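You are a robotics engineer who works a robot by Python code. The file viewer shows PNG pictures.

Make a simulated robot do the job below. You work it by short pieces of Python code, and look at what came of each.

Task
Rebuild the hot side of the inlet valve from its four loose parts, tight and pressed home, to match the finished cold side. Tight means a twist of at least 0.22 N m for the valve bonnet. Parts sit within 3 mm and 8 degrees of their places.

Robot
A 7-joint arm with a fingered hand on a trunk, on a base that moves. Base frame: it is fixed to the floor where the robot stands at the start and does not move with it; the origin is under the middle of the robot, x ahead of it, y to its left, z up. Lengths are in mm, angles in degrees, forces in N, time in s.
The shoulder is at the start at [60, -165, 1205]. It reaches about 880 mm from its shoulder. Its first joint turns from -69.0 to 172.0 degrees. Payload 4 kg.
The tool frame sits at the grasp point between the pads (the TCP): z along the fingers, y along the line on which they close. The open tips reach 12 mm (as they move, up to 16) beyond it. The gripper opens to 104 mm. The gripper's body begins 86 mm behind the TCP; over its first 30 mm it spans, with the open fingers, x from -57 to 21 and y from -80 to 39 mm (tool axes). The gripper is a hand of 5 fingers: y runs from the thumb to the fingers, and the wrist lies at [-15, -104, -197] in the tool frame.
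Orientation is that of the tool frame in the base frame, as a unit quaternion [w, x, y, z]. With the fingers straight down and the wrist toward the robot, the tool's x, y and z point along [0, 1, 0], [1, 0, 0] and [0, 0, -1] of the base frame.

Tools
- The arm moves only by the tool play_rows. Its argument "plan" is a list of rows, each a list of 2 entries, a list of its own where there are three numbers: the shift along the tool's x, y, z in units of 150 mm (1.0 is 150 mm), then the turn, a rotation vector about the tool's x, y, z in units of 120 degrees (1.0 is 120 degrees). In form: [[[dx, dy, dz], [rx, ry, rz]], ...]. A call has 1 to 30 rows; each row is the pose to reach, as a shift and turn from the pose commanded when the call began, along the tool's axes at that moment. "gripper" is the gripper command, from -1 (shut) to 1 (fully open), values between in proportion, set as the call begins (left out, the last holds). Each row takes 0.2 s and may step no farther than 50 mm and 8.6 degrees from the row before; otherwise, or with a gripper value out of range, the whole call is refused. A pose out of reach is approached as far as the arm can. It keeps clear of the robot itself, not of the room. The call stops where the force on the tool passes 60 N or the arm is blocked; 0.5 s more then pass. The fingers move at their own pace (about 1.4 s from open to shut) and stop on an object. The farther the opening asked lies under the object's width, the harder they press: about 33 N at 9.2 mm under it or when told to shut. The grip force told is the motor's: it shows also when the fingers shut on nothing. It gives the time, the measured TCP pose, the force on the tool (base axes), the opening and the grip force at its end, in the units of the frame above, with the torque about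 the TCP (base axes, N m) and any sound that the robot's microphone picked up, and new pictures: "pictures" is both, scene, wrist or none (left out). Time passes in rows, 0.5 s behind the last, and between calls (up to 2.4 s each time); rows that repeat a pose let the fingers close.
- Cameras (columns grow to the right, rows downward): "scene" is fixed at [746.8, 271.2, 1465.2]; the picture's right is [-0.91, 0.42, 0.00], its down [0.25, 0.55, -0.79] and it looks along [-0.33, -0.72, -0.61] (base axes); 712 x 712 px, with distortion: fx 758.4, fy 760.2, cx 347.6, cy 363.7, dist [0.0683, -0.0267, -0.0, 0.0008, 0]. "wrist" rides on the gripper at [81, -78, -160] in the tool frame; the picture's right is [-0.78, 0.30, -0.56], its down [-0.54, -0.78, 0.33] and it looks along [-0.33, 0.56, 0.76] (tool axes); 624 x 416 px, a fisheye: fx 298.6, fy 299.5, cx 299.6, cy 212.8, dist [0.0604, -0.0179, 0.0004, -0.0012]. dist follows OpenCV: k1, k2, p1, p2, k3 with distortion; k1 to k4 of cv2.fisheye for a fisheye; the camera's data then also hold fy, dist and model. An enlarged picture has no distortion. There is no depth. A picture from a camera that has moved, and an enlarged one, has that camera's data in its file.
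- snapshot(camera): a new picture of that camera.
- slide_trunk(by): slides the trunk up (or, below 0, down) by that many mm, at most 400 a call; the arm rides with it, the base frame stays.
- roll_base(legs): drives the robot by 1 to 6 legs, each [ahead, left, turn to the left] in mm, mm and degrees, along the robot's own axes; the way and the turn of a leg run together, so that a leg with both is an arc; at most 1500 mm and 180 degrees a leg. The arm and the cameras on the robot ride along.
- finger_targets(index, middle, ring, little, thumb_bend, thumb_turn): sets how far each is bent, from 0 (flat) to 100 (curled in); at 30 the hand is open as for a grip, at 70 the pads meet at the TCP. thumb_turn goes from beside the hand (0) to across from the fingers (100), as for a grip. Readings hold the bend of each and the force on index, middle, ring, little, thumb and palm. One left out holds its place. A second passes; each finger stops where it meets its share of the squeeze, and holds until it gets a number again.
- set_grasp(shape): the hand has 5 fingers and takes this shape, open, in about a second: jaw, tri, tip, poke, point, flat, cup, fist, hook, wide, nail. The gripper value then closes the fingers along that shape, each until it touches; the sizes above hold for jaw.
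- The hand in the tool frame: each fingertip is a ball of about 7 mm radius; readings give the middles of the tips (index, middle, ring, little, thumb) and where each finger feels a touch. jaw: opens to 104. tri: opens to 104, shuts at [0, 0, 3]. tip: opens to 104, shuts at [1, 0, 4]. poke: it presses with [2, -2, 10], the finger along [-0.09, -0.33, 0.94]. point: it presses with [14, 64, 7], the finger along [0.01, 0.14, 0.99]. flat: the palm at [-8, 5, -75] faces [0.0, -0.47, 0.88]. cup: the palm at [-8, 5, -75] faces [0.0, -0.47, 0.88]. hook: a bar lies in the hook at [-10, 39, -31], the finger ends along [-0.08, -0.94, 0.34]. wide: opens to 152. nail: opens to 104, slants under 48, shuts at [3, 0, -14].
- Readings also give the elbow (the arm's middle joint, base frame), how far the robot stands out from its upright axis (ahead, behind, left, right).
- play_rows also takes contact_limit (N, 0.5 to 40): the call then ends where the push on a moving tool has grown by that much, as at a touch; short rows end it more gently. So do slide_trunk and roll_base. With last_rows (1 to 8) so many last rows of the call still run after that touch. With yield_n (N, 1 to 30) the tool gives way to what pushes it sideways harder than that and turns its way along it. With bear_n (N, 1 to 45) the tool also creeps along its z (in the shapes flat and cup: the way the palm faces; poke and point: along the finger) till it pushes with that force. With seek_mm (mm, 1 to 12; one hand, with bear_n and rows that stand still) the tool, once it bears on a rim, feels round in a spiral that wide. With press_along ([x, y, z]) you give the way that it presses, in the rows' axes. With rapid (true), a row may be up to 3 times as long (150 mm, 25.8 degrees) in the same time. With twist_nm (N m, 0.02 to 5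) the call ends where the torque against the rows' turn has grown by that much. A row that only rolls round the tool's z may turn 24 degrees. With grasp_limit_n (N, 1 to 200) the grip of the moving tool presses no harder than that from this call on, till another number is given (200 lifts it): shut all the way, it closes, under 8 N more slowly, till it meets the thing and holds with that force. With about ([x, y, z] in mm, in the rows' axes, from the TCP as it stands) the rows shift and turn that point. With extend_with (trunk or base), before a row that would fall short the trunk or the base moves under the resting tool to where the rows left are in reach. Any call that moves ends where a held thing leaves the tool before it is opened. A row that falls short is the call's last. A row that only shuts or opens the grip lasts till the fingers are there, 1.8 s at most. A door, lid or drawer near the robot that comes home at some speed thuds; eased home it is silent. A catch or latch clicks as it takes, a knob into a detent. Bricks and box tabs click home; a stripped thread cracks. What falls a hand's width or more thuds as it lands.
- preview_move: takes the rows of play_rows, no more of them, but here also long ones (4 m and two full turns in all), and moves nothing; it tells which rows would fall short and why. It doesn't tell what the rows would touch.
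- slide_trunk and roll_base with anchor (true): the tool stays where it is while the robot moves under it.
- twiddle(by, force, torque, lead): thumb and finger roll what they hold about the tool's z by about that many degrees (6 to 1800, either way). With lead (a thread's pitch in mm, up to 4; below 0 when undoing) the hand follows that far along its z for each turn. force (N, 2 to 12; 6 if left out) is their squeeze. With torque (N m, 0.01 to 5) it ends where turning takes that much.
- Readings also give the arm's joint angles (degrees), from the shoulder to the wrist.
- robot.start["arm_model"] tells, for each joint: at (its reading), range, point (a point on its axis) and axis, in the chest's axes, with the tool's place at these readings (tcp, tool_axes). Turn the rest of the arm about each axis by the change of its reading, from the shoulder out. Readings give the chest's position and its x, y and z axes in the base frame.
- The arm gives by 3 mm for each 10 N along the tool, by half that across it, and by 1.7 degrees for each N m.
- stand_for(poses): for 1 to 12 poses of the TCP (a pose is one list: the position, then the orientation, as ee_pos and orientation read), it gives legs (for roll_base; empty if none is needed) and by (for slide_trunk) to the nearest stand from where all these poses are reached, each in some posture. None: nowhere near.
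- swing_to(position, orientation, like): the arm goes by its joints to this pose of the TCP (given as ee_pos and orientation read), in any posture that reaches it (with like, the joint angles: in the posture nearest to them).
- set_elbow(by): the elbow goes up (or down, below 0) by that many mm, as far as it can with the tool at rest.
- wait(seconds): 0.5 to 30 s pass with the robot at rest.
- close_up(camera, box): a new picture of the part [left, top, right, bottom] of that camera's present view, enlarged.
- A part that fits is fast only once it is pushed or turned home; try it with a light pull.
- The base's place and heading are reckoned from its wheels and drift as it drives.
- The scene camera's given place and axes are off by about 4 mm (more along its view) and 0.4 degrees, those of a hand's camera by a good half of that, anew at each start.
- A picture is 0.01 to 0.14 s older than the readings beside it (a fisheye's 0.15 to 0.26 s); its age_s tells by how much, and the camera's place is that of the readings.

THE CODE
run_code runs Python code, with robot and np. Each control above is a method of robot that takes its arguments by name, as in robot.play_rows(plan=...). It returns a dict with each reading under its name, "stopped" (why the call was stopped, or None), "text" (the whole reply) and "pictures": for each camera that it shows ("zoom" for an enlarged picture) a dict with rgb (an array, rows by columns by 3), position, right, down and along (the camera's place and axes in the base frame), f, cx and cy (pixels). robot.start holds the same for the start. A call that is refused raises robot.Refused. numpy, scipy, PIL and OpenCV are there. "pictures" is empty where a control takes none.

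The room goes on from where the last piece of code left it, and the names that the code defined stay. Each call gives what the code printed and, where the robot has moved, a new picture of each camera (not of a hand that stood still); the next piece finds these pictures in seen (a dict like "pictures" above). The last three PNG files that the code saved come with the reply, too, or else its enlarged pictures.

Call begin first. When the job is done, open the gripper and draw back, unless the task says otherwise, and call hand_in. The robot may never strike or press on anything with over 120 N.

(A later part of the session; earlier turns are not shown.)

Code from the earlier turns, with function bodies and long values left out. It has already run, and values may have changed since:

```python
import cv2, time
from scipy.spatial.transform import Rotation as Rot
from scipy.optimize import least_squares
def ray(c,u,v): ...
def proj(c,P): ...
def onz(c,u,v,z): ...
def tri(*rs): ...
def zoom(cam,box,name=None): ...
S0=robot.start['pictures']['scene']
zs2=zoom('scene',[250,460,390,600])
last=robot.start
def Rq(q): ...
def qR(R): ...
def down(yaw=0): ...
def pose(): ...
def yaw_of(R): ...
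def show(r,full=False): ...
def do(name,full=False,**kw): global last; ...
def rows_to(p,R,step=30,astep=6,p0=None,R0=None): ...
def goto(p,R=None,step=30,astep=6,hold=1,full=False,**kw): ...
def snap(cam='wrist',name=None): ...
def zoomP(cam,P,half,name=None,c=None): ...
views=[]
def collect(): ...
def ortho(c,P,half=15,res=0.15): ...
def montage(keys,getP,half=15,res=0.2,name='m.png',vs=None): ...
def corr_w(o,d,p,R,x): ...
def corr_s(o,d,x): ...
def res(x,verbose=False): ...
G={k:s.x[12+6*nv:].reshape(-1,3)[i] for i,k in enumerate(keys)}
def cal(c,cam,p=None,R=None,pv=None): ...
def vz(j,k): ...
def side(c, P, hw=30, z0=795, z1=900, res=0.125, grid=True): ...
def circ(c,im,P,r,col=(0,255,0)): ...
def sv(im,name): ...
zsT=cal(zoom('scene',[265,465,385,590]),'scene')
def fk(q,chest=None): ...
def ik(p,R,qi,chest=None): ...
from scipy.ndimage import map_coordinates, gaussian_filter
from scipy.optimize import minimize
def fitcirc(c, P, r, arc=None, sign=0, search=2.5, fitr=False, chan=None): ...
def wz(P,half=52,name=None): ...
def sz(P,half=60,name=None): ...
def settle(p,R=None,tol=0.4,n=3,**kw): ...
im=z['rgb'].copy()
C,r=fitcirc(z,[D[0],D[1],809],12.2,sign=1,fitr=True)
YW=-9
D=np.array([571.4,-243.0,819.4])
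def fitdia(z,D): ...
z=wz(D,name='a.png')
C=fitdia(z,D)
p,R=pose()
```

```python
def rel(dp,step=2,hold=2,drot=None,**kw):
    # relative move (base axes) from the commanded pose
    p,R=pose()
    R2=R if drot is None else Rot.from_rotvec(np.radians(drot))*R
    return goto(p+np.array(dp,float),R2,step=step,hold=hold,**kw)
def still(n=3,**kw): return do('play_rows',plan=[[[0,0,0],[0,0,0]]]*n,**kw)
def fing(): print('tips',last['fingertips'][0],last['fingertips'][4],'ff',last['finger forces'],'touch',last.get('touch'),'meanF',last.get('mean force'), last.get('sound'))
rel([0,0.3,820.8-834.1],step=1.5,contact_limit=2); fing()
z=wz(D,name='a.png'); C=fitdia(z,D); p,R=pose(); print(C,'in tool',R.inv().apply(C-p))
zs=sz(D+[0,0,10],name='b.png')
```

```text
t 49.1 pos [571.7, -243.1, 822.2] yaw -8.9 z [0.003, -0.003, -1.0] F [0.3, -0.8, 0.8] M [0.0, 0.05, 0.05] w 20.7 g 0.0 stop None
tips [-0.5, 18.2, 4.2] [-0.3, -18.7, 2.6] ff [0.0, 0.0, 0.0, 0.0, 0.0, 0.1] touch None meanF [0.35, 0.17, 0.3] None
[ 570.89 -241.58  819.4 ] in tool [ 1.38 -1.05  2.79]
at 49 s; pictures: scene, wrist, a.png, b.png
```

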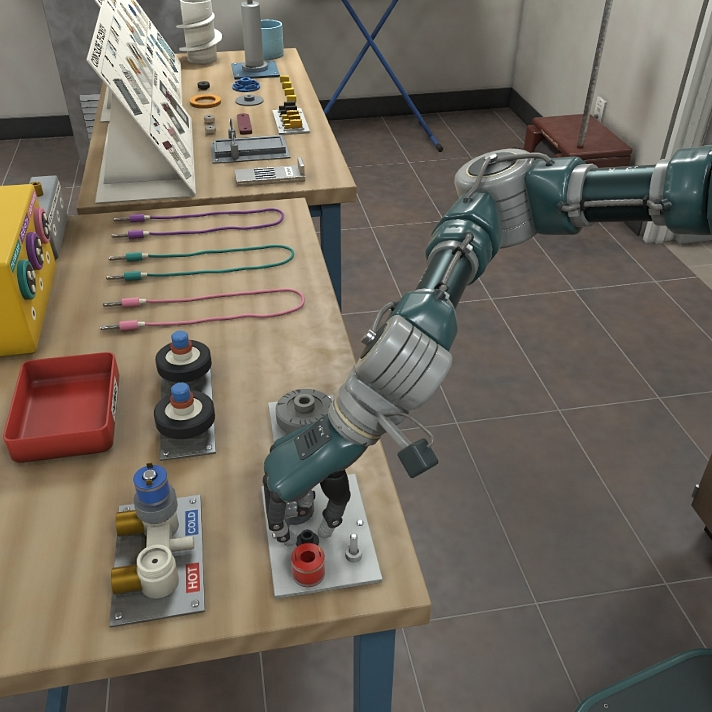

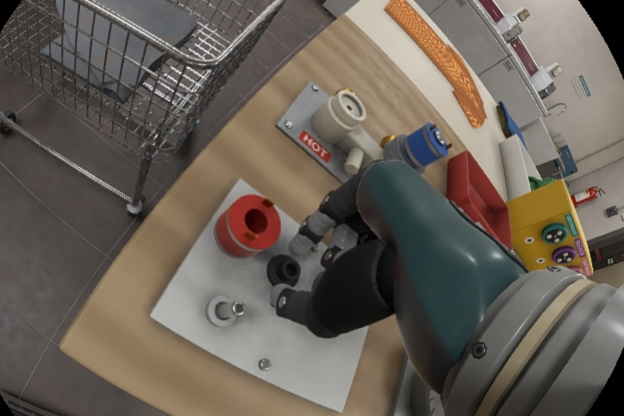

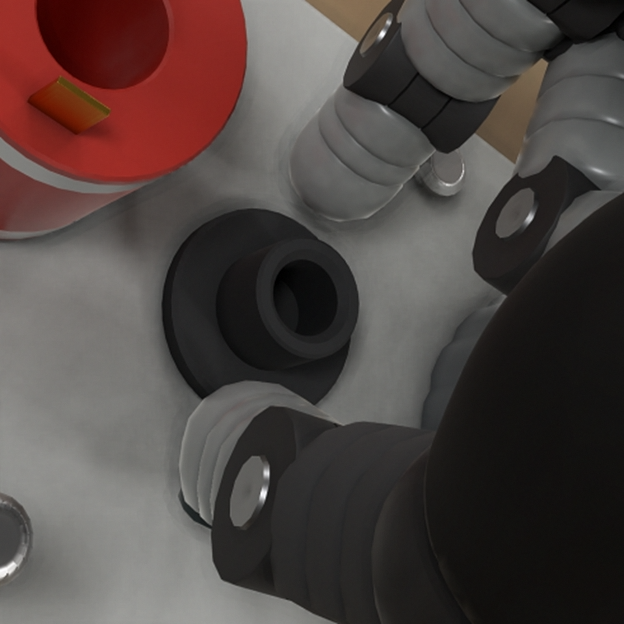

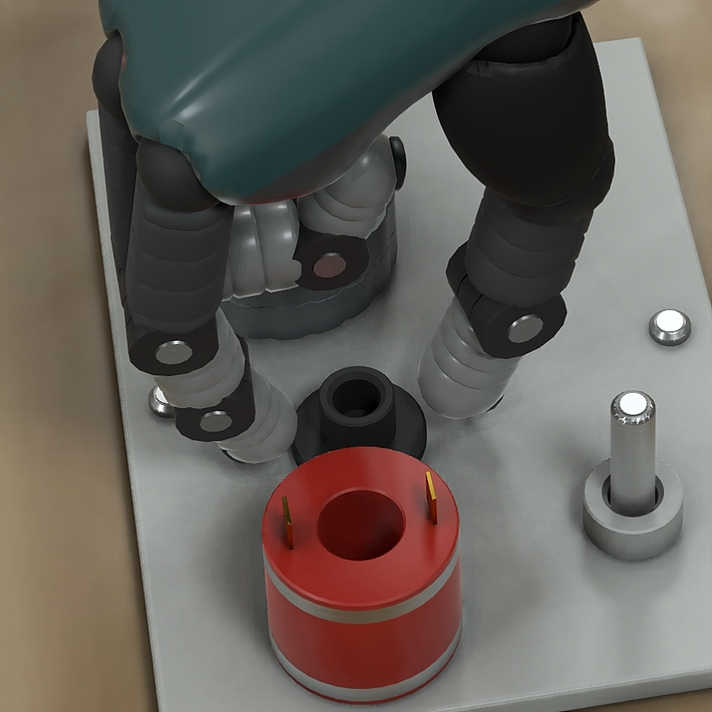

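```python
def ball(c,im,P,r,col=(255,255,0)):
    d=P-c['position'];d/=np.linalg.norm(d);a=np.cross(d,[0,0,1]);a/=np.linalg.norm(a);b=np.cross(d,a)
    t=np.linspace(0,2*np.pi,37)
    for q in proj(c,P+r*np.outer(np.cos(t),a)+r*np.outer(np.sin(t),b)): cv2.circle(im,(int(round(q[0]*16)),int(round(q[1]*16))),12,col,-1,cv2.LINE_AA,4)
def tips():
    p,R=pose(); return [p+R.apply(last['fingertips'][i]) for i in (0,4)]
do('wait',seconds=0.5)
z=wz(D); zs=sz(D+[0,0,5],half=40)
for c,n in ((z,'a.png'),(zs,'b.png')):
    im=c['rgb'].copy()
    for T in tips(): ball(c,im,T,7)
    circ(c,im,D,4.3);circ(c,im,[D[0],D[1],809.5],12.4)
    sv(im,n)
C=fitdia(z,D); p,R=pose(); print(C,'in tool',R.inv().apply(C-p))
c=cal(zs2,'scene')
for zz in (806.5,):
    P=onz(c,671,601,zz); o,d=ray(c,671,619); h=np.linalg.norm(P[:2]-o[:2])/np.linalg.norm(d[:2]); print(P,o+d*h)
    P=onz(c,127,686,zz); o,d=ray(c,129,702); h=np.linalg.norm(P[:2]-o[:2])/np.linalg.norm(d[:2]); print(P,o+d*h)
```

```text
t 49.6 pos [571.7, -243.0, 822.3] yaw -8.9 z [0.003, -0.003, -1.0] F [0.0, 0.4, -0.9] M [0.02, -0.01, -0.01] w 20.7 g 0.0 stop None
[ 570.9  -241.66  819.4 ] in tool [ 1.21 -1.01  2.89]
[ 518.04 -168.24  806.5 ] [ 517.91 -168.17  800.57]
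[ 626.   -193.97  806.5 ] [ 625.93 -193.95  801.2 ]
at 50 s; pictures: scene, wrist, a.png, b.png
```

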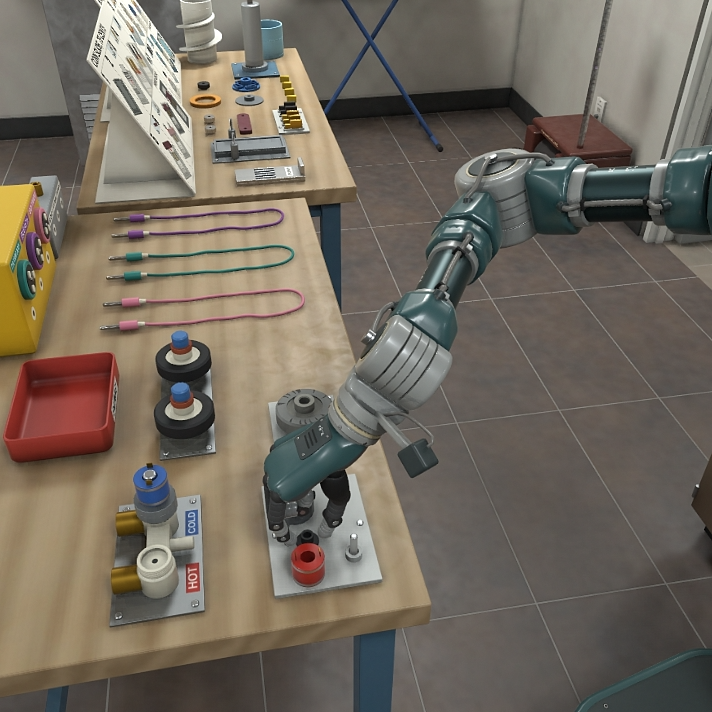

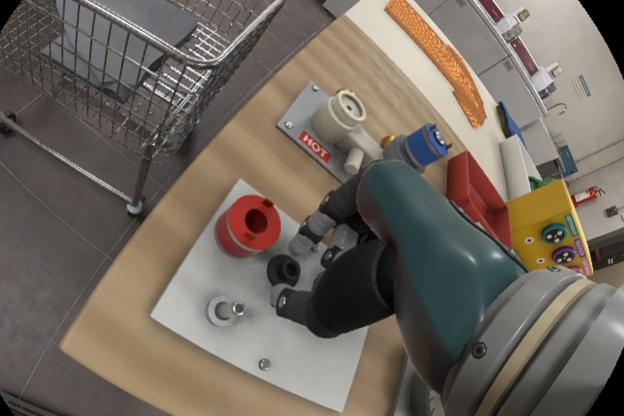

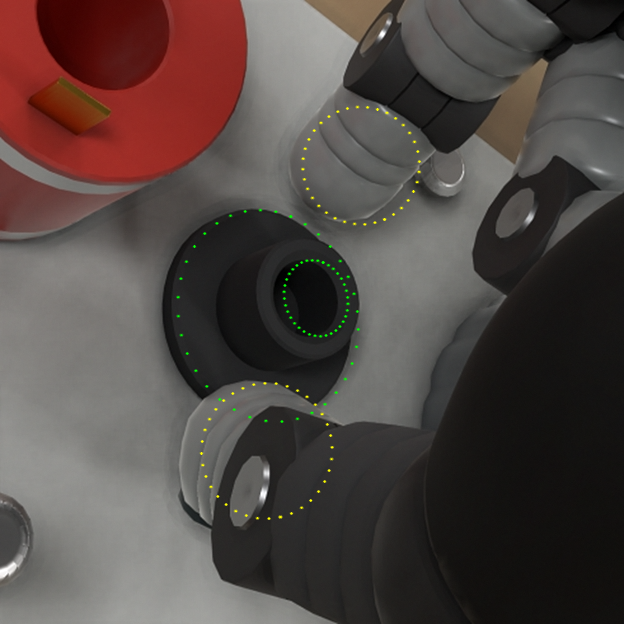

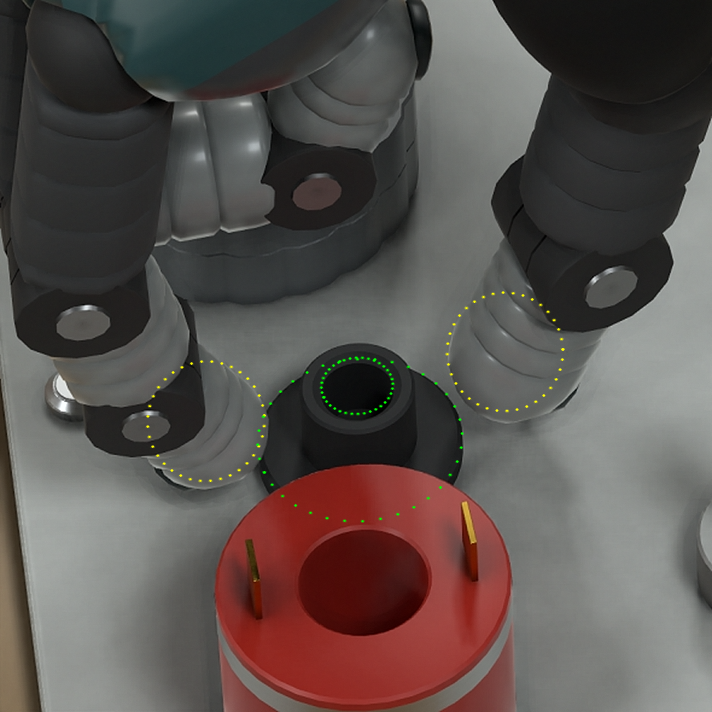

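```python
rel([-0.6,0.7,-1.7],step=0.6,contact_limit=2); fing()
z=wz(D); C=fitdia(z,D); p,R=pose(); print(C,'in tool',R.inv().apply(C-p))
still(8,gripper=-1,grasp_limit_n=6); fing()
z=wz(D,name='a.png'); C=fitdia(z,D); p,R=pose(); print(C,'in tool',R.inv().apply(C-p))
zs=sz(D+[0,0,5],half=40,name='b.png')
```

```text
t 51.1 pos [570.4, -241.7, 820.8] yaw -8.9 z [0.003, -0.003, -1.0] F [0.0, -0.5, 0.3] M [0.0, -0.02, -0.01] w 20.8 g 0.1 stop None
tips [-0.5, 18.2, 4.2] [-0.3, -18.7, 2.6] ff [0.0, 0.0, 0.1, 0.7, 0.0, 0.0] touch [None, None, None, [-40.0, 4.5, -42.2], None] meanF [0.26, 0.2, 0.61] None
[ 570.57 -241.73  819.4 ] in tool [-0.    0.17  1.4 ]
t 53.5 pos [570.4, -241.7, 821.3] yaw -8.9 z [0.003, -0.003, -1.0] F [-1.0, 0.1, 2.6] M [0.01, -0.03, -0.01] w 4.4 g 6.1 stop None
tips [0.5, 9.7, 4.6] [0.0, -14.3, 3.3] ff [7.3, 0.0, 0.0, 0.0, 6.9, 0.0] touch [[0.9, 5.7, 6.6], None, None, None, [1.0, -8.0, 4.1]] meanF [-0.01, -0.24, 1.51] None
[ 569.53 -243.87  819.4 ] in tool [-2.28 -0.53  1.9 ]
at 54 s; pictures: scene, wrist, a.png, b.png
```

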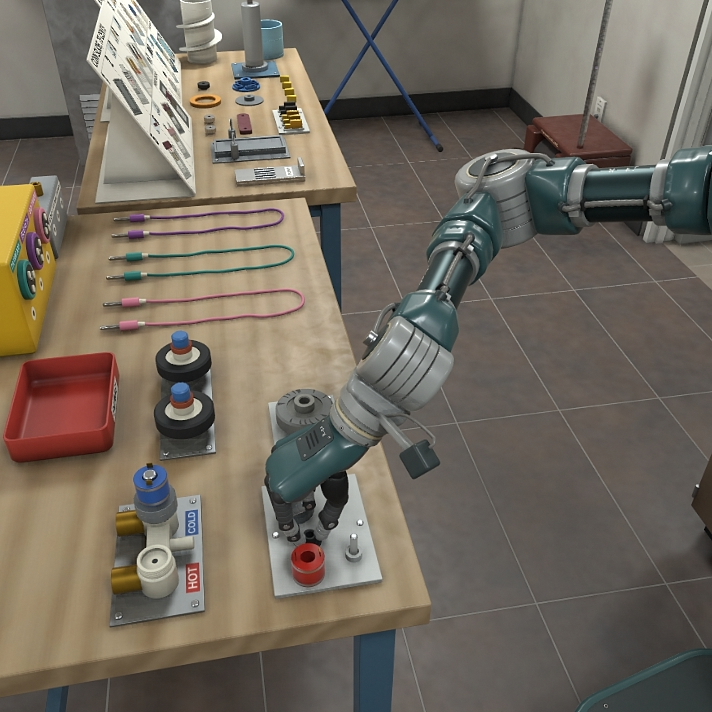

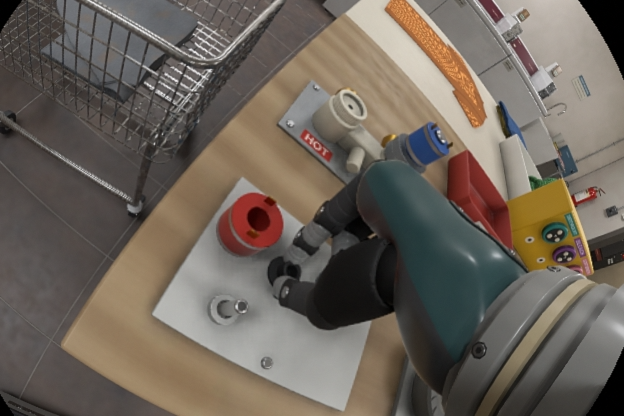

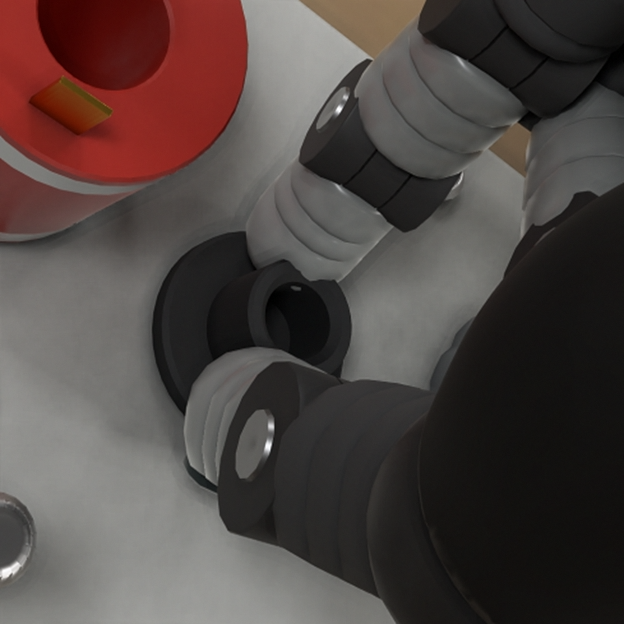

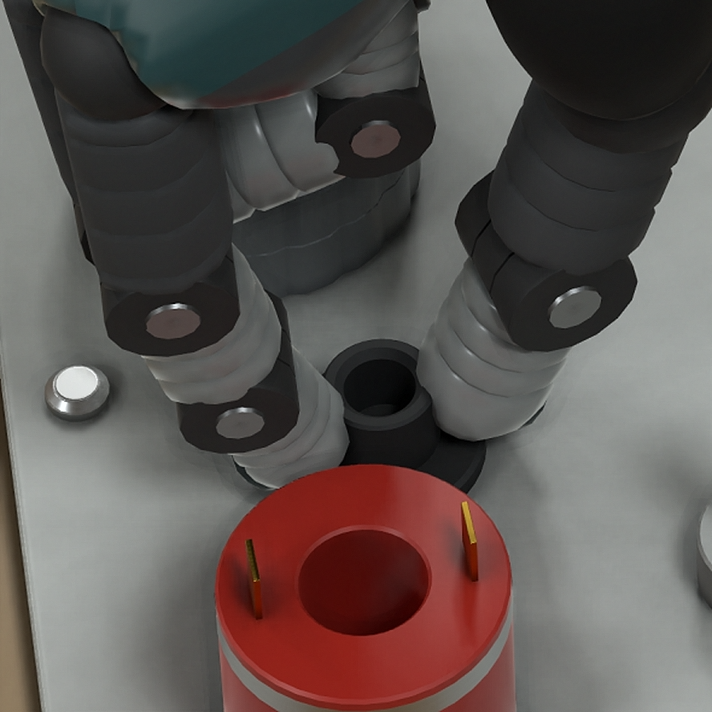

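```python
print(last['text'])
rel([0,0,12],step=3); fing()
rel([0,0,50],step=8); fing()
p,R=pose()
z=wz(p+[0,0,-6],half=35,name='a.png'); zs=sz(p+[0,0,-6],half=35,name='b.png')
```

```text
t: 53.5
ee_pos: [570.4, -241.7, 821.3]
orientation: [0.002, 0.76, 0.65, 0.0]
wrist_force: [-1.0, 0.1, 2.6]
mean force: [-0.01, -0.24, 1.51]
moment: [0.01, -0.03, -0.01]
width: 4.4
grasp_force: 6.1
shape: tip
bend: [66.0, 100.0, 100.0, 100.0, 67.0, 100.0]
finger forces: [7.3, 0.0, 0.0, 0.0, 6.9, 0.0]
fingertips: [[0.5, 9.7, 4.6], [-9.5, -1.5, -58.0], [-25.0, -6.3, -64.9], [-37.5, -5.9, -69.8], [0.0, -14.3, 3.3]]
touch: [[0.9, 5.7, 6.6], -, -, -, [1.0, -8.0, 4.1]]
joint angles: [57.3, 59.5, -70.7, 106.4, 39.3, -65.3, 62.1]
elbow: [223.4, -447.4, 1050.3]
joints allow a turn about the tool's z of: [130.0, -200.0]
trunk travel left (down, up): [-642.0, 268.0]
robot x, y, heading: [-1.9, 0.6, 0.2]
stands out: [612.0, 240.0, 240.0, 526.0]
chest position: [2.7, -2.6, 1147.1]
chest axes: [[1.0, 0.0, -0.002], [0.0, 1.0, 0.0032], [0.002, -0.0032, 1.0]]
t 55.0 pos [569.8, -242.0, 831.0] yaw -8.9 z [0.003, -0.003, -1.0] F [-0.6, -1.0, -0.4] M [-0.03, 0.03, -0.02] w 4.8 g 5.6 stop None
tips [0.5, 9.7, 4.6] [0.6, -13.0, 3.5] ff [6.7, 0.1, 0.0, 0.0, 6.5, 0.0] touch [[0.9, 6.1, 4.6], None, None, None, [0.3, -8.0, 3.5]] meanF [-0.04, -0.44, -0.05] None
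t 57.1 pos [570.9, -241.7, 881.9] yaw -8.9 z [0.003, -0.003, -1.0] F [-0.8, 0.9, -0.1] M [0.02, 0.01, -0.01] w 4.8 g 6.2 stop None
tips [0.5, 9.7, 4.6] [0.6, -13.0, 3.5] ff [6.6, 0.1, 0.0, 0.0, 6.5, 0.0] touch [[0.9, 6.5, 5.0], None, None, None, [1.1, -8.2, 4.2]] meanF [0.26, 0.07, 0.65] None
at 57 s; pictures: scene, wrist, a.png, b.png
```

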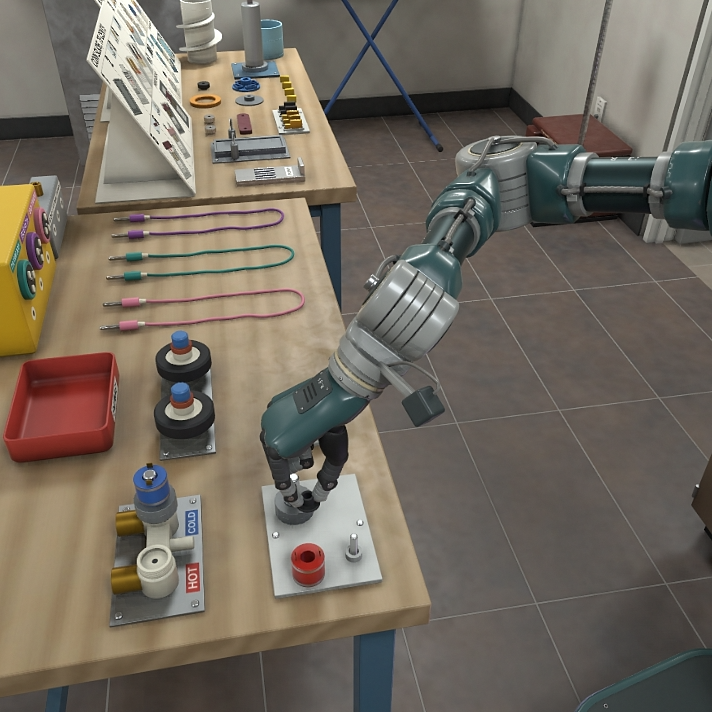

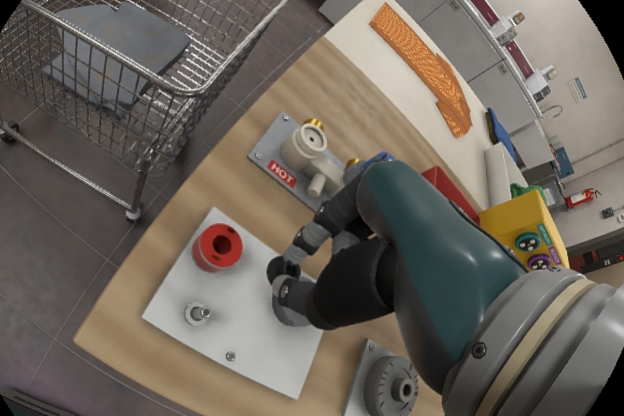

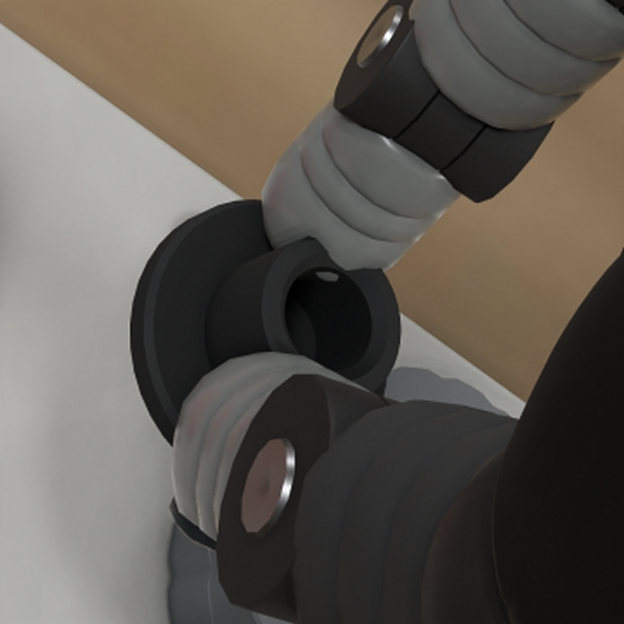

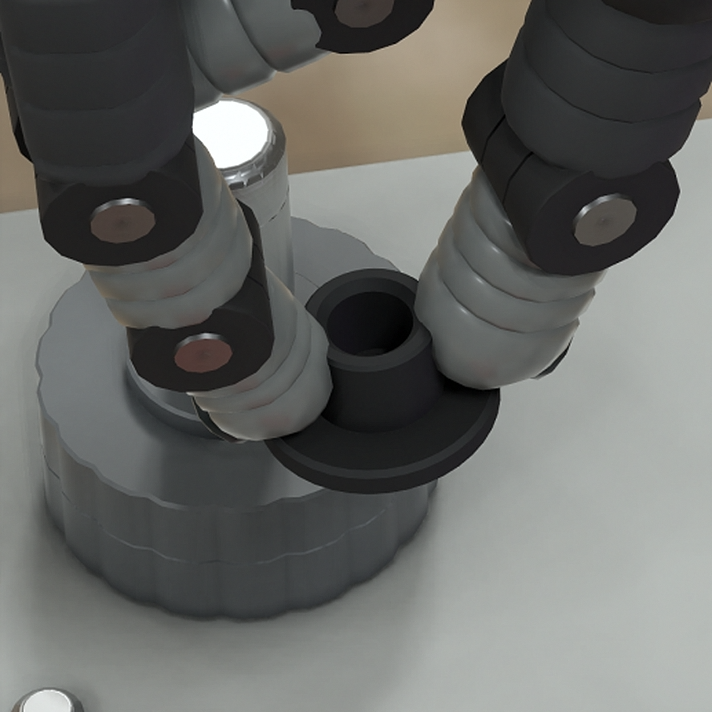

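```python
def axisR(ab):
    return Rot.from_rotvec(np.radians([ab[0],ab[1],0]))
TT=np.linspace(0,2*np.pi,721)
def circ3(P,Q,h,r,t=TT):
    return P+Q.apply(np.stack([r*np.cos(t),r*np.sin(t),np.full(len(t),h)],1))
def draw3(c,im,P,Q,h,r,col=(0,255,0),n=48):
    for q in proj(c,circ3(P,Q,h,r,np.linspace(0,2*np.pi,n,endpoint=False))): cv2.circle(im,(int(round(q[0]*16)),int(round(q[1]*16))),12,col,-1,cv2.LINE_AA,4)
def fitpose(data,P0,prior=None):
    def f(x):
        Q=axisR(x[3:5]); out=[]
        for c,h,r,pts_ in data:
            uv=proj(c,circ3(x[:3],Q,h,r))
            for q in pts_:
                d=np.linalg.norm(uv-q,axis=1); i=d[:-1].argmin(); t=uv[i+1]-uv[i]; t/=np.linalg.norm(t)
                out.append(t[0]*(q[1]-uv[i,1])-t[1]*(q[0]-uv[i,0]))
        if prior is not None: out+=list(prior(x))
        return np.array(out)
    s=least_squares(f,np.concatenate([P0,[0,0]]),diff_step=None,x_scale=1,loss='soft_l1')
    return s.x[:3],axisR(s.x[3:5]),s.fun
def gam(im,g=0.55): return (255*(im/255.)**g).astype(np.uint8)
dataD=[(z,13,4.3,[(286,318),(325,267),(372,322),(352,371),(297,279),(357,283)]),
      (z,0.5,12.4,[(130,325),(140,272),(137,385),(160,432)]),
      (z,3,11.7,[(154,325),(165,268),(200,222),(165,390)]),
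      (zs,13,4.3,[(326,328),(371,292),(414,322),(370,357)]),
      (zs,0.5,12.4,[(385,493),(300,477),(470,466)]),
      (zs,3,11.7,[(385,471)])]
P,Q,e=fitpose(dataD,p+[0,0,-14]);print(e.round(1))
print('bottom in tool',R.inv().apply(P-p),'axis base',Q.apply([0,0,1]),'axis tool',R.inv().apply(Q.apply([0,0,1])))
for c,n in ((z,'a.png'),(zs,'b.png')):
    im=gam(c['rgb'])
    for h,r in ((13,4.3),(12.4,6.7),(0.5,12.4),(3,11.7)): draw3(c,im,P,Q,h,r)
    sv(im,n)
```

```text
[ 3.4 -0.1 -3.9  3.6  3.1 -2.6 -0.2  2.2  0.2  0.1 -2.8 -0.7  1.7 -1.9  4.   0.2 -1.3  1.1 -7.9 -5.4  0.1 -7.7]
bottom in tool [-0.06 -1.91 15.36] axis base [ 0. -0.  1.] axis tool [-0.  0. -1.]
at 57 s; pictures: a.png, b.png
```

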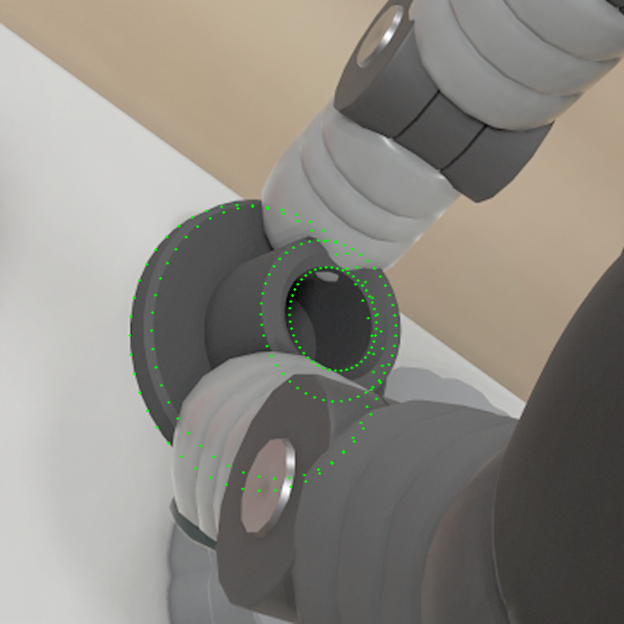

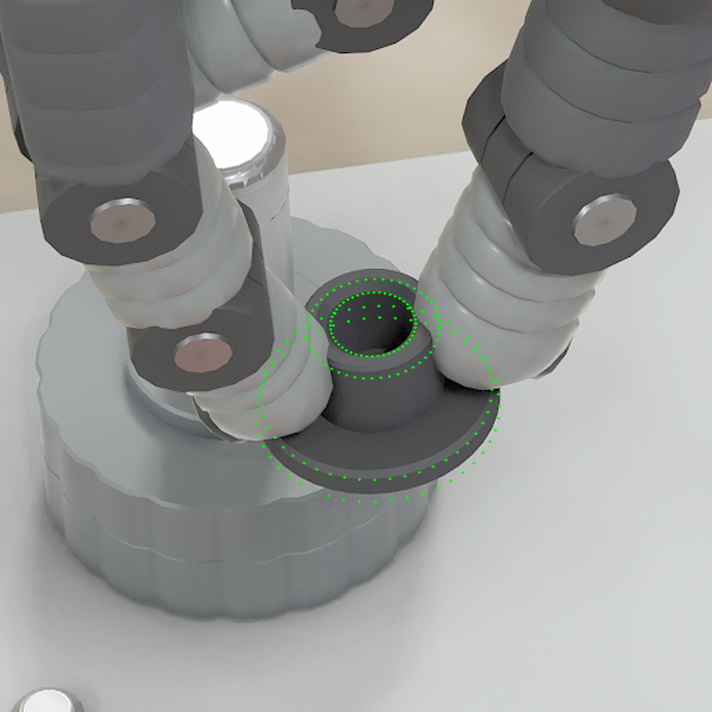

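```python
def fitpose(data,P0,sig=0.5,tilt_sig=30):
    def f(x):
        Q=axisR(x[3:5]); out=[]
        for c,h,r,pts_ in data:
            scn=c['position'][2]>1400
            uv=proj(c,circ3(P0+x[:3]+(x[5:8] if scn else 0),Q,h,r))
            for q in pts_:
                d=np.linalg.norm(uv-q,axis=1); i=d[:-1].argmin(); t=uv[i+1]-uv[i]; t/=np.linalg.norm(t)
                out.append(t[0]*(q[1]-uv[i,1])-t[1]*(q[0]-uv[i,0]))
        return np.array(out+list(x[5:8]/sig)+list(x[3:5]/tilt_sig))
    def jac(x):
        f0=f(x); return np.stack([(f(x+0.02*e)-f0)/0.02 for e in np.eye(8)],1)
    s=least_squares(f,np.zeros(8),jac=jac)
    return P0+s.x[:3],axisR(s.x[3:5]),s.x[5:8],s.fun
dataD2=dataD+[(z,12.4,6.7,[(400,325),(390,282),(392,368)]),(zs,12.4,6.7,[(372,268),(330,279),(405,275)])]
P,Q,off,e=fitpose(dataD2,p+[0,0,-15]);print(e.round(1),off)
print('bottom in tool',R.inv().apply(P-p),'axis base',Q.apply([0,0,1]),'axis tool',R.inv().apply(Q.apply([0,0,1])),np.degrees(Q.as_rotvec()))
for c,n,o in ((z,'a.png',0),(zs,'b.png',off)):
    im=gam(c['rgb'])
    for h,r in ((13,4.3),(12.4,6.7),(0.5,12.4),(3,11.7)): draw3(c,im,P+o,Q,h,r)
    sv(im,n)
```

```text
[ 1.  -0.7 -5.3  3.2  1.5 -3.6  0.4  3.7  0.1 -0.3 -3.3 -0.2  2.9 -2.9  4.  -6.1 -0.3  4.8 -2.7 -1.5  6.2 -3.1  2.   3.5  2.9  3.5  3.9  2.7  2.3
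 -0.4 -0.2 -0.1 -0. ] [ 1.13 -0.22 -0.08]
bottom in tool [ 0.32 -2.58 13.48] axis base [-0.01  0.05  1.  ] axis tool [ 0.04 -0.01 -1.  ] [-2.66 -0.47  0.  ]
at 57 s; pictures: a.png, b.png
```

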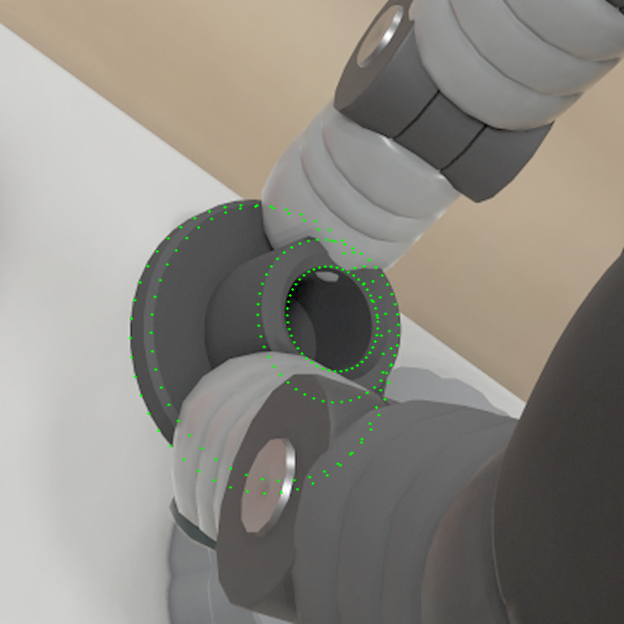

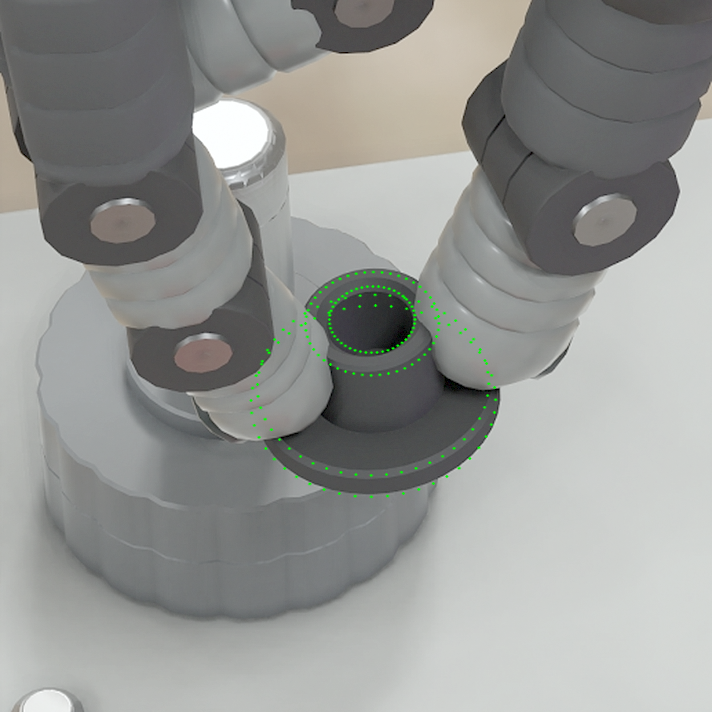

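```python
D0=G['dia top']
ims=[gam(side(c,D0,hw=16,z0=785,z1=845,res=0.08),0.5) for c in (zsT,)]
for j in (0,5):
    ims.append(gam(ortho(vz(j,'dia top'),[D0[0],D0[1],809.5],half=20,res=40/750.),0.5)[:750,:750])
sv(ims[0],'a.png'); sv(np.hstack(ims[1:]),'b.png')
for j in (0,5): 
    c=vz(j,'dia top'); print(c['position']-D0)
print(zsT['position']-D0)
```

```text
[-87.86  73.61 321.71]
[-81.33  33.78 306.55]
[174.58 505.91 642.68]
at 57 s; pictures: a.png, b.png
```

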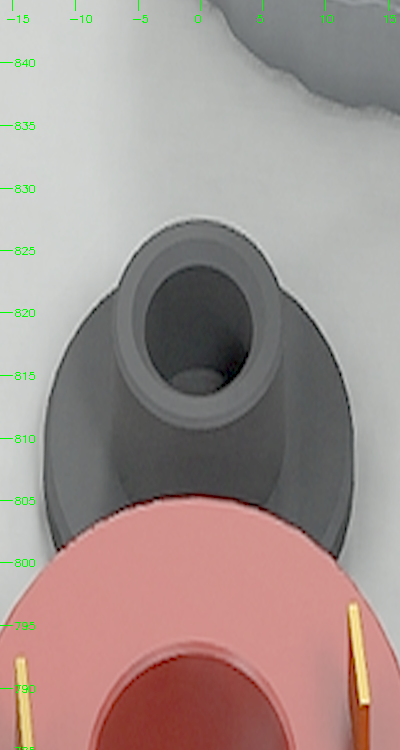

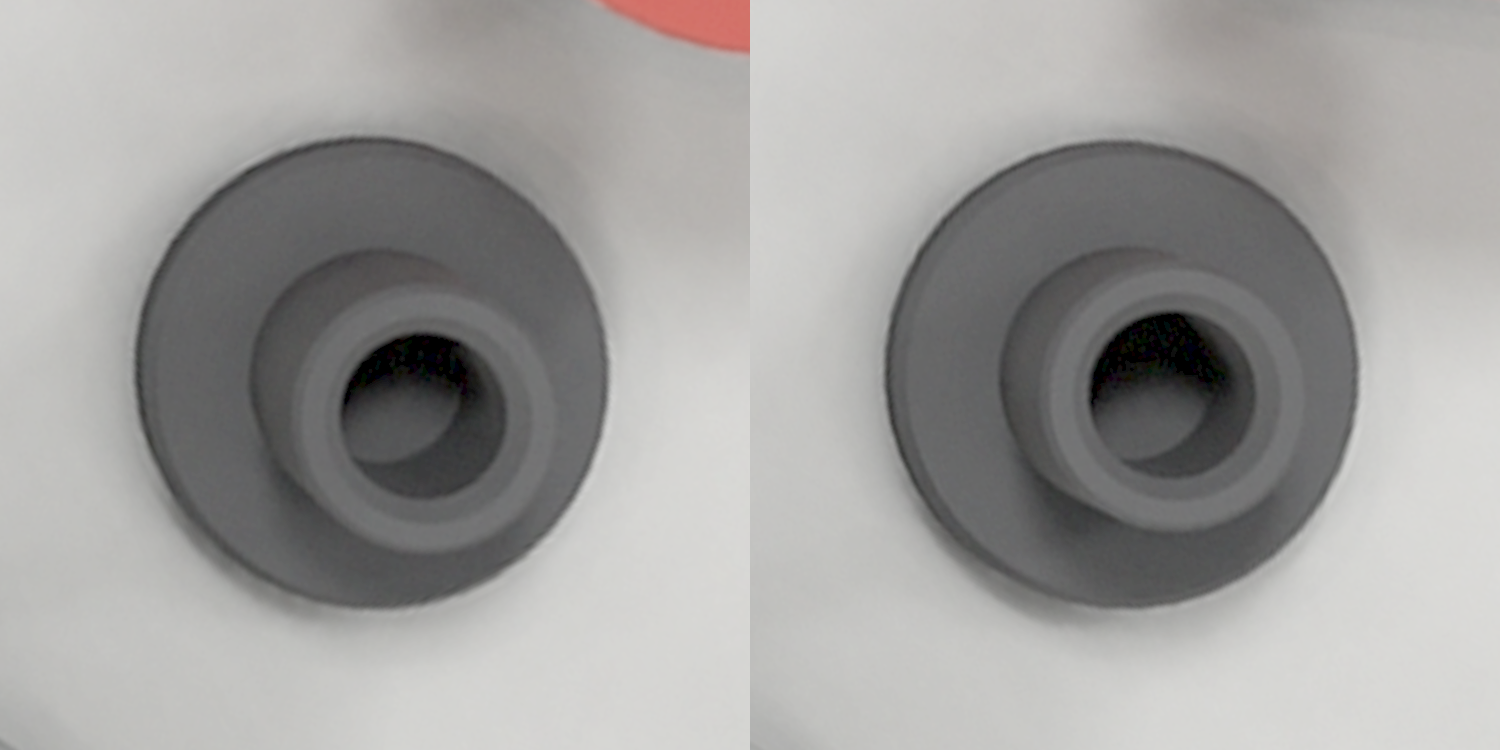

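```python
dataD2=[(z,12.1,4.3,[(286,318),(325,267),(372,322),(352,371),(297,279),(357,283)]),
      (z,0.5,12.4,[(130,325),(140,272),(137,385),(160,432)]),
      (z,3.6,11.6,[(154,325),(165,268),(200,222),(165,390)]),
      (zs,12.1,4.3,[(326,328),(371,292),(414,322),(370,357)]),
      (zs,0.5,12.4,[(385,493),(300,477),(470,466)]),
      (zs,3.6,11.6,[(385,471)]),(z,12.4,6.9,[(400,325),(390,282),(392,368)]),(zs,12.4,6.9,[(372,268),(330,279),(405,275)])]
P,Q,off,e=fitpose(dataD2,p+[0,0,-15]);print(e.round(1),off)
print('bottom in tool',R.inv().apply(P-p),'axis base',Q.apply([0,0,1]),'axis tool',R.inv().apply(Q.apply([0,0,1])),np.degrees(Q.as_rotvec()))
for c,n,o in ((z,'a.png',0),(zs,'b.png',off)):
    im=gam(c['rgb'])
    for h,r in ((12.1,4.3),(12.4,6.9),(0.5,12.4),(3.6,11.6)): draw3(c,im,P+o,Q,h,r)
    sv(im,n)
```

```text
[-1.1 -0.  -0.7  3.6 -0.   0.2 -1.6  0.6 -1.1 -1.3  0.8  1.6  1.7  2.1  2.9 -0.4 -0.5  1.2 -2.1 -1.1  5.1  3.  -0.6  0.6 -0.   2.4  2.9  0.6  3.3
  0.2 -0.2  0.   0. ] [ 1.65  0.09 -0.12]
bottom in tool [ 1.24 -3.16 12.4 ] axis base [ 0.01 -0.    1.  ] axis tool [-0.    0.01 -1.  ] [0.08 0.34 0.  ]
at 57 s; pictures: a.png, b.png
```

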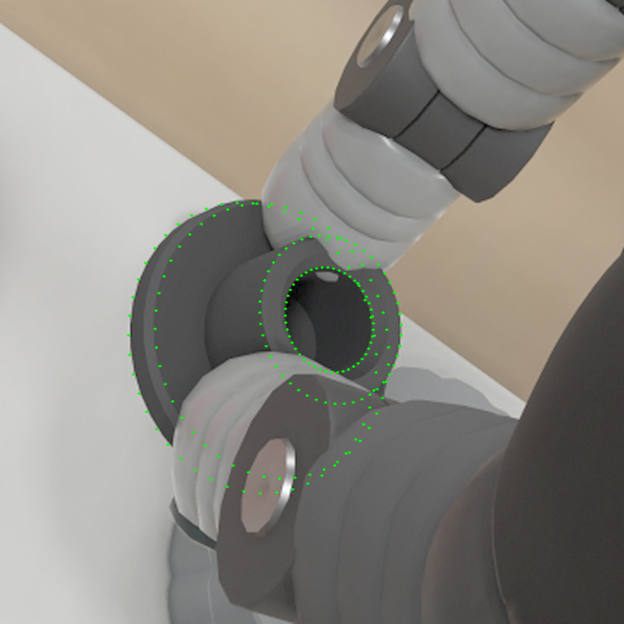

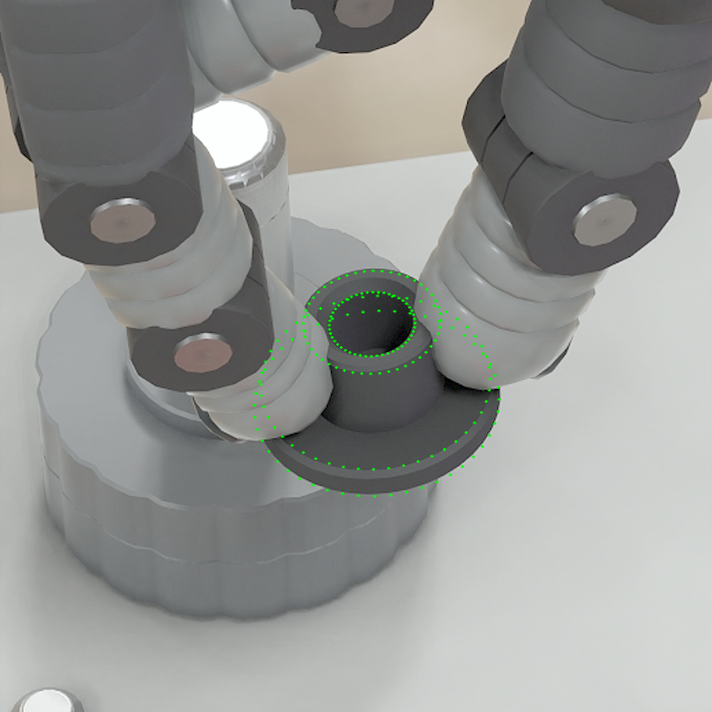

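```python
held=np.array([0.3,-1.9,14.7])
H=np.array([727.6,-258.2,839.9]); RIM=844.4
R=down(YW)
def tcp_for(P,R): return np.array(P,float)-R.apply(held)
goto([571,-242,905],R,step=12)
goto(tcp_for([H[0],H[1],890],R),R,step=20,hold=3); fing()
z=wz(H,name='a.png')
C,r=fitcirc(z,H,3.0,sign=1,fitr=True); print('hole',C,r)
goto(tcp_for([H[0],H[1],RIM+6],R),R,step=5,hold=3,contact_limit=2); fing()
p,R=pose()
z=wz(H+[0,0,10],half=40); zs=sz(H+[0,0,10],half=35)
for c,n in ((z,'b.png'),(zs,'c.png')):
    im=gam(c['rgb'],0.8)
    for h,r in ((12.1,4.3),(0.5,12.4)): draw3(c,im,p+R.apply(held),axisR([0,0]),h,r)
    for h,r in ((RIM,14),(RIM-0.7,17)): circ(c,im,[H[0],H[1],h],r,(255,0,0))
    sv(im,n)
```

```text
t 57.9 pos [569.8, -241.5, 904.7] yaw -8.9 z [0.003, -0.003, -1.0] F [-0.9, 1.0, -0.6] M [0.01, 0.02, 0.01] w 4.8 g 5.6 stop None
t 60.4 pos [730.3, -259.5, 904.6] yaw -9.2 z [-0.002, 0.009, -1.0] F [0.2, 0.3, 0.1] M [0.01, 0.03, -0.01] w 4.8 g 5.7 stop None
tips [0.5, 9.7, 4.6] [0.6, -13.0, 3.5] ff [6.7, 0.0, 0.0, 0.1, 6.5, 0.0] touch [[1.3, 6.4, 4.9], None, None, None, [1.4, -7.7, 3.8]] meanF [0.49, 0.08, 0.15] None
hole [ 727.51 -257.5   839.9 ] 2.9001265690587728
t 62.8 pos [730.9, -259.3, 864.8] yaw -9.1 z [0.003, -0.003, -1.0] F [-0.2, -0.5, -0.5] M [-0.01, 0.03, -0.01] w 4.8 g 6.3 stop None
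tips [0.5, 9.7, 4.6] [0.6, -13.0, 3.5] ff [6.7, 0.1, 0.1, 0.0, 6.5, 0.1] touch [[1.8, 6.3, 4.9], None, None, None, [1.3, -8.5, 4.2]] meanF [-0.04, 0.05, 0.03] None
at 63 s; pictures: scene, wrist, a.png, b.png, c.png
```

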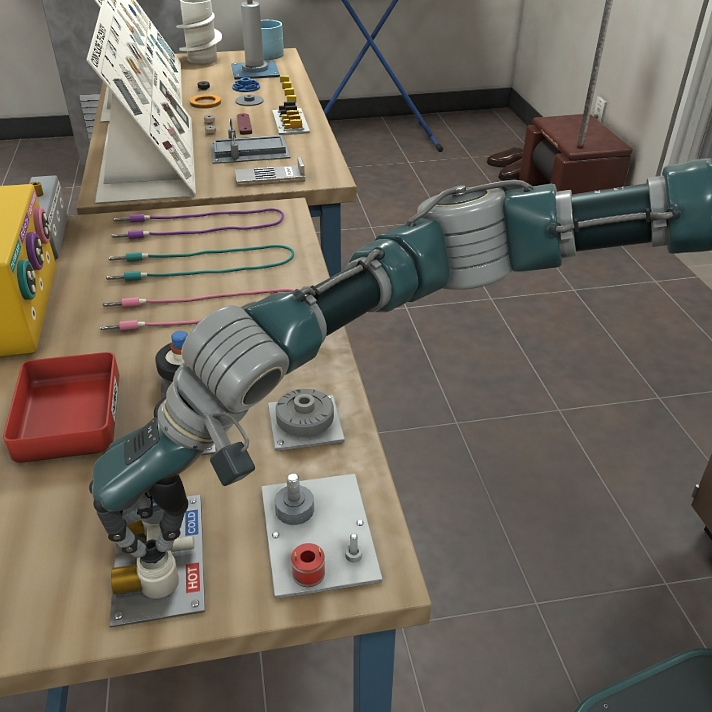

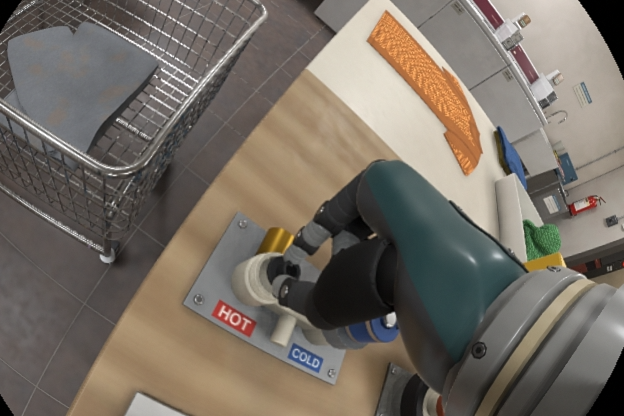

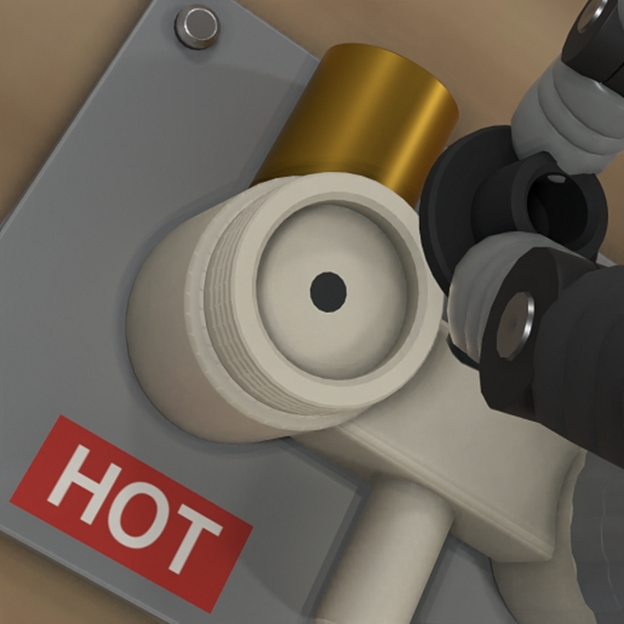

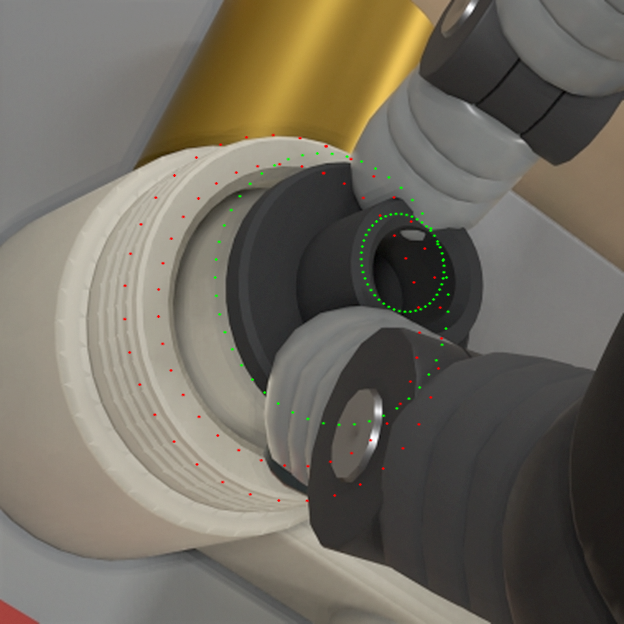

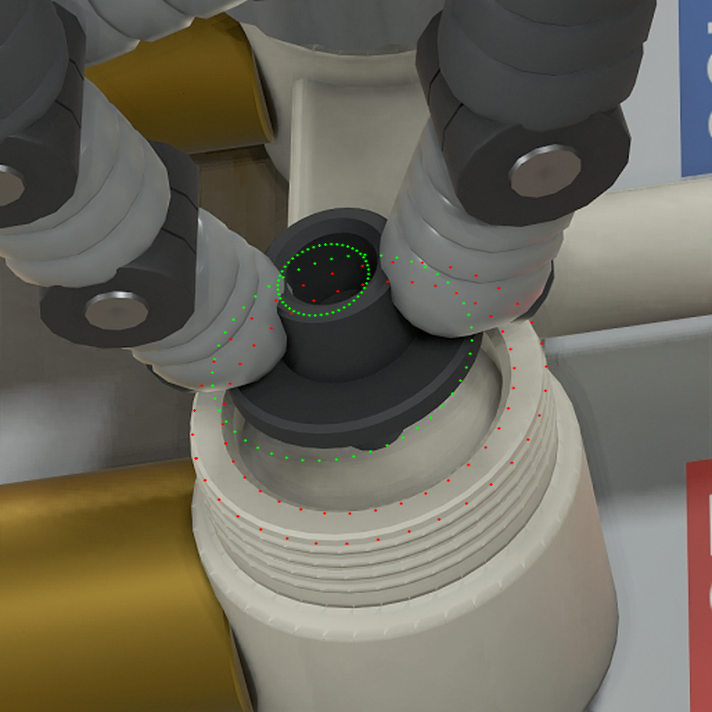

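```python
def camR(c): return Rot.from_matrix(np.array([c['right'],c['down'],c['along']]).T)
ms=[]
for v in views:
    ms.append((v['R'].inv().apply(v['c']['position']-v['p']),(v['R'].inv()*camR(v['c'])).as_quat()))
    print(ms[-1][0],np.degrees((v['R'].inv()*camR(v['c'])).as_rotvec()))
MP=np.mean([m[0] for m in ms],0); MR=Rot.from_quat([m[1] for m in ms]).mean()
def toolpose(c):  # from an uncorrected wrist picture
    R=camR(c)*MR.inv(); return np.array(c['position'])-R.apply(MP),R
rr=robot.snapshot(camera='wrist'); print(rr['text']); pp,RR=toolpose(rr['pictures']['wrist']); print(pp,yaw_of(RR),RR.apply([0,0,1]),last['ee_pos'])
do('wait',seconds=0.5)
rr=robot.snapshot(camera='wrist'); pp,RR=toolpose(rr['pictures']['wrist']); print(pp,yaw_of(RR),RR.apply([0,0,1]),last['ee_pos'])
```

```text
[  81.33  -76.41 -158.78] [-38.63  38.46 143.74]
[  81.21  -76.73 -161.32] [-38.71  38.42 143.61]
[  79.93  -78.03 -158.48] [-38.36  38.51 143.73]
[  81.09  -76.94 -159.94] [-38.59  38.52 143.43]
[  79.41  -77.17 -160.6 ] [-38.44  38.41 143.64]
[  80.05  -77.09 -160.82] [-38.57  38.42 143.71]
taken
[ 728.86 -259.92  865.37] -9.113517020619852 [ 0. -0. -1.] [730.9, -259.3, 864.8]
t 63.3 pos [730.9, -259.2, 864.9] yaw -9.1 z [0.003, -0.003, -1.0] F [-0.3, -0.1, -0.5] M [0.03, 0.0, -0.02] w 4.8 g 5.9 stop None
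[ 728.9  -259.92  865.48] -9.109847362965589 [ 0. -0. -1.] [730.9, -259.2, 864.9]
at 63 s; pictures: scene, wrist
```

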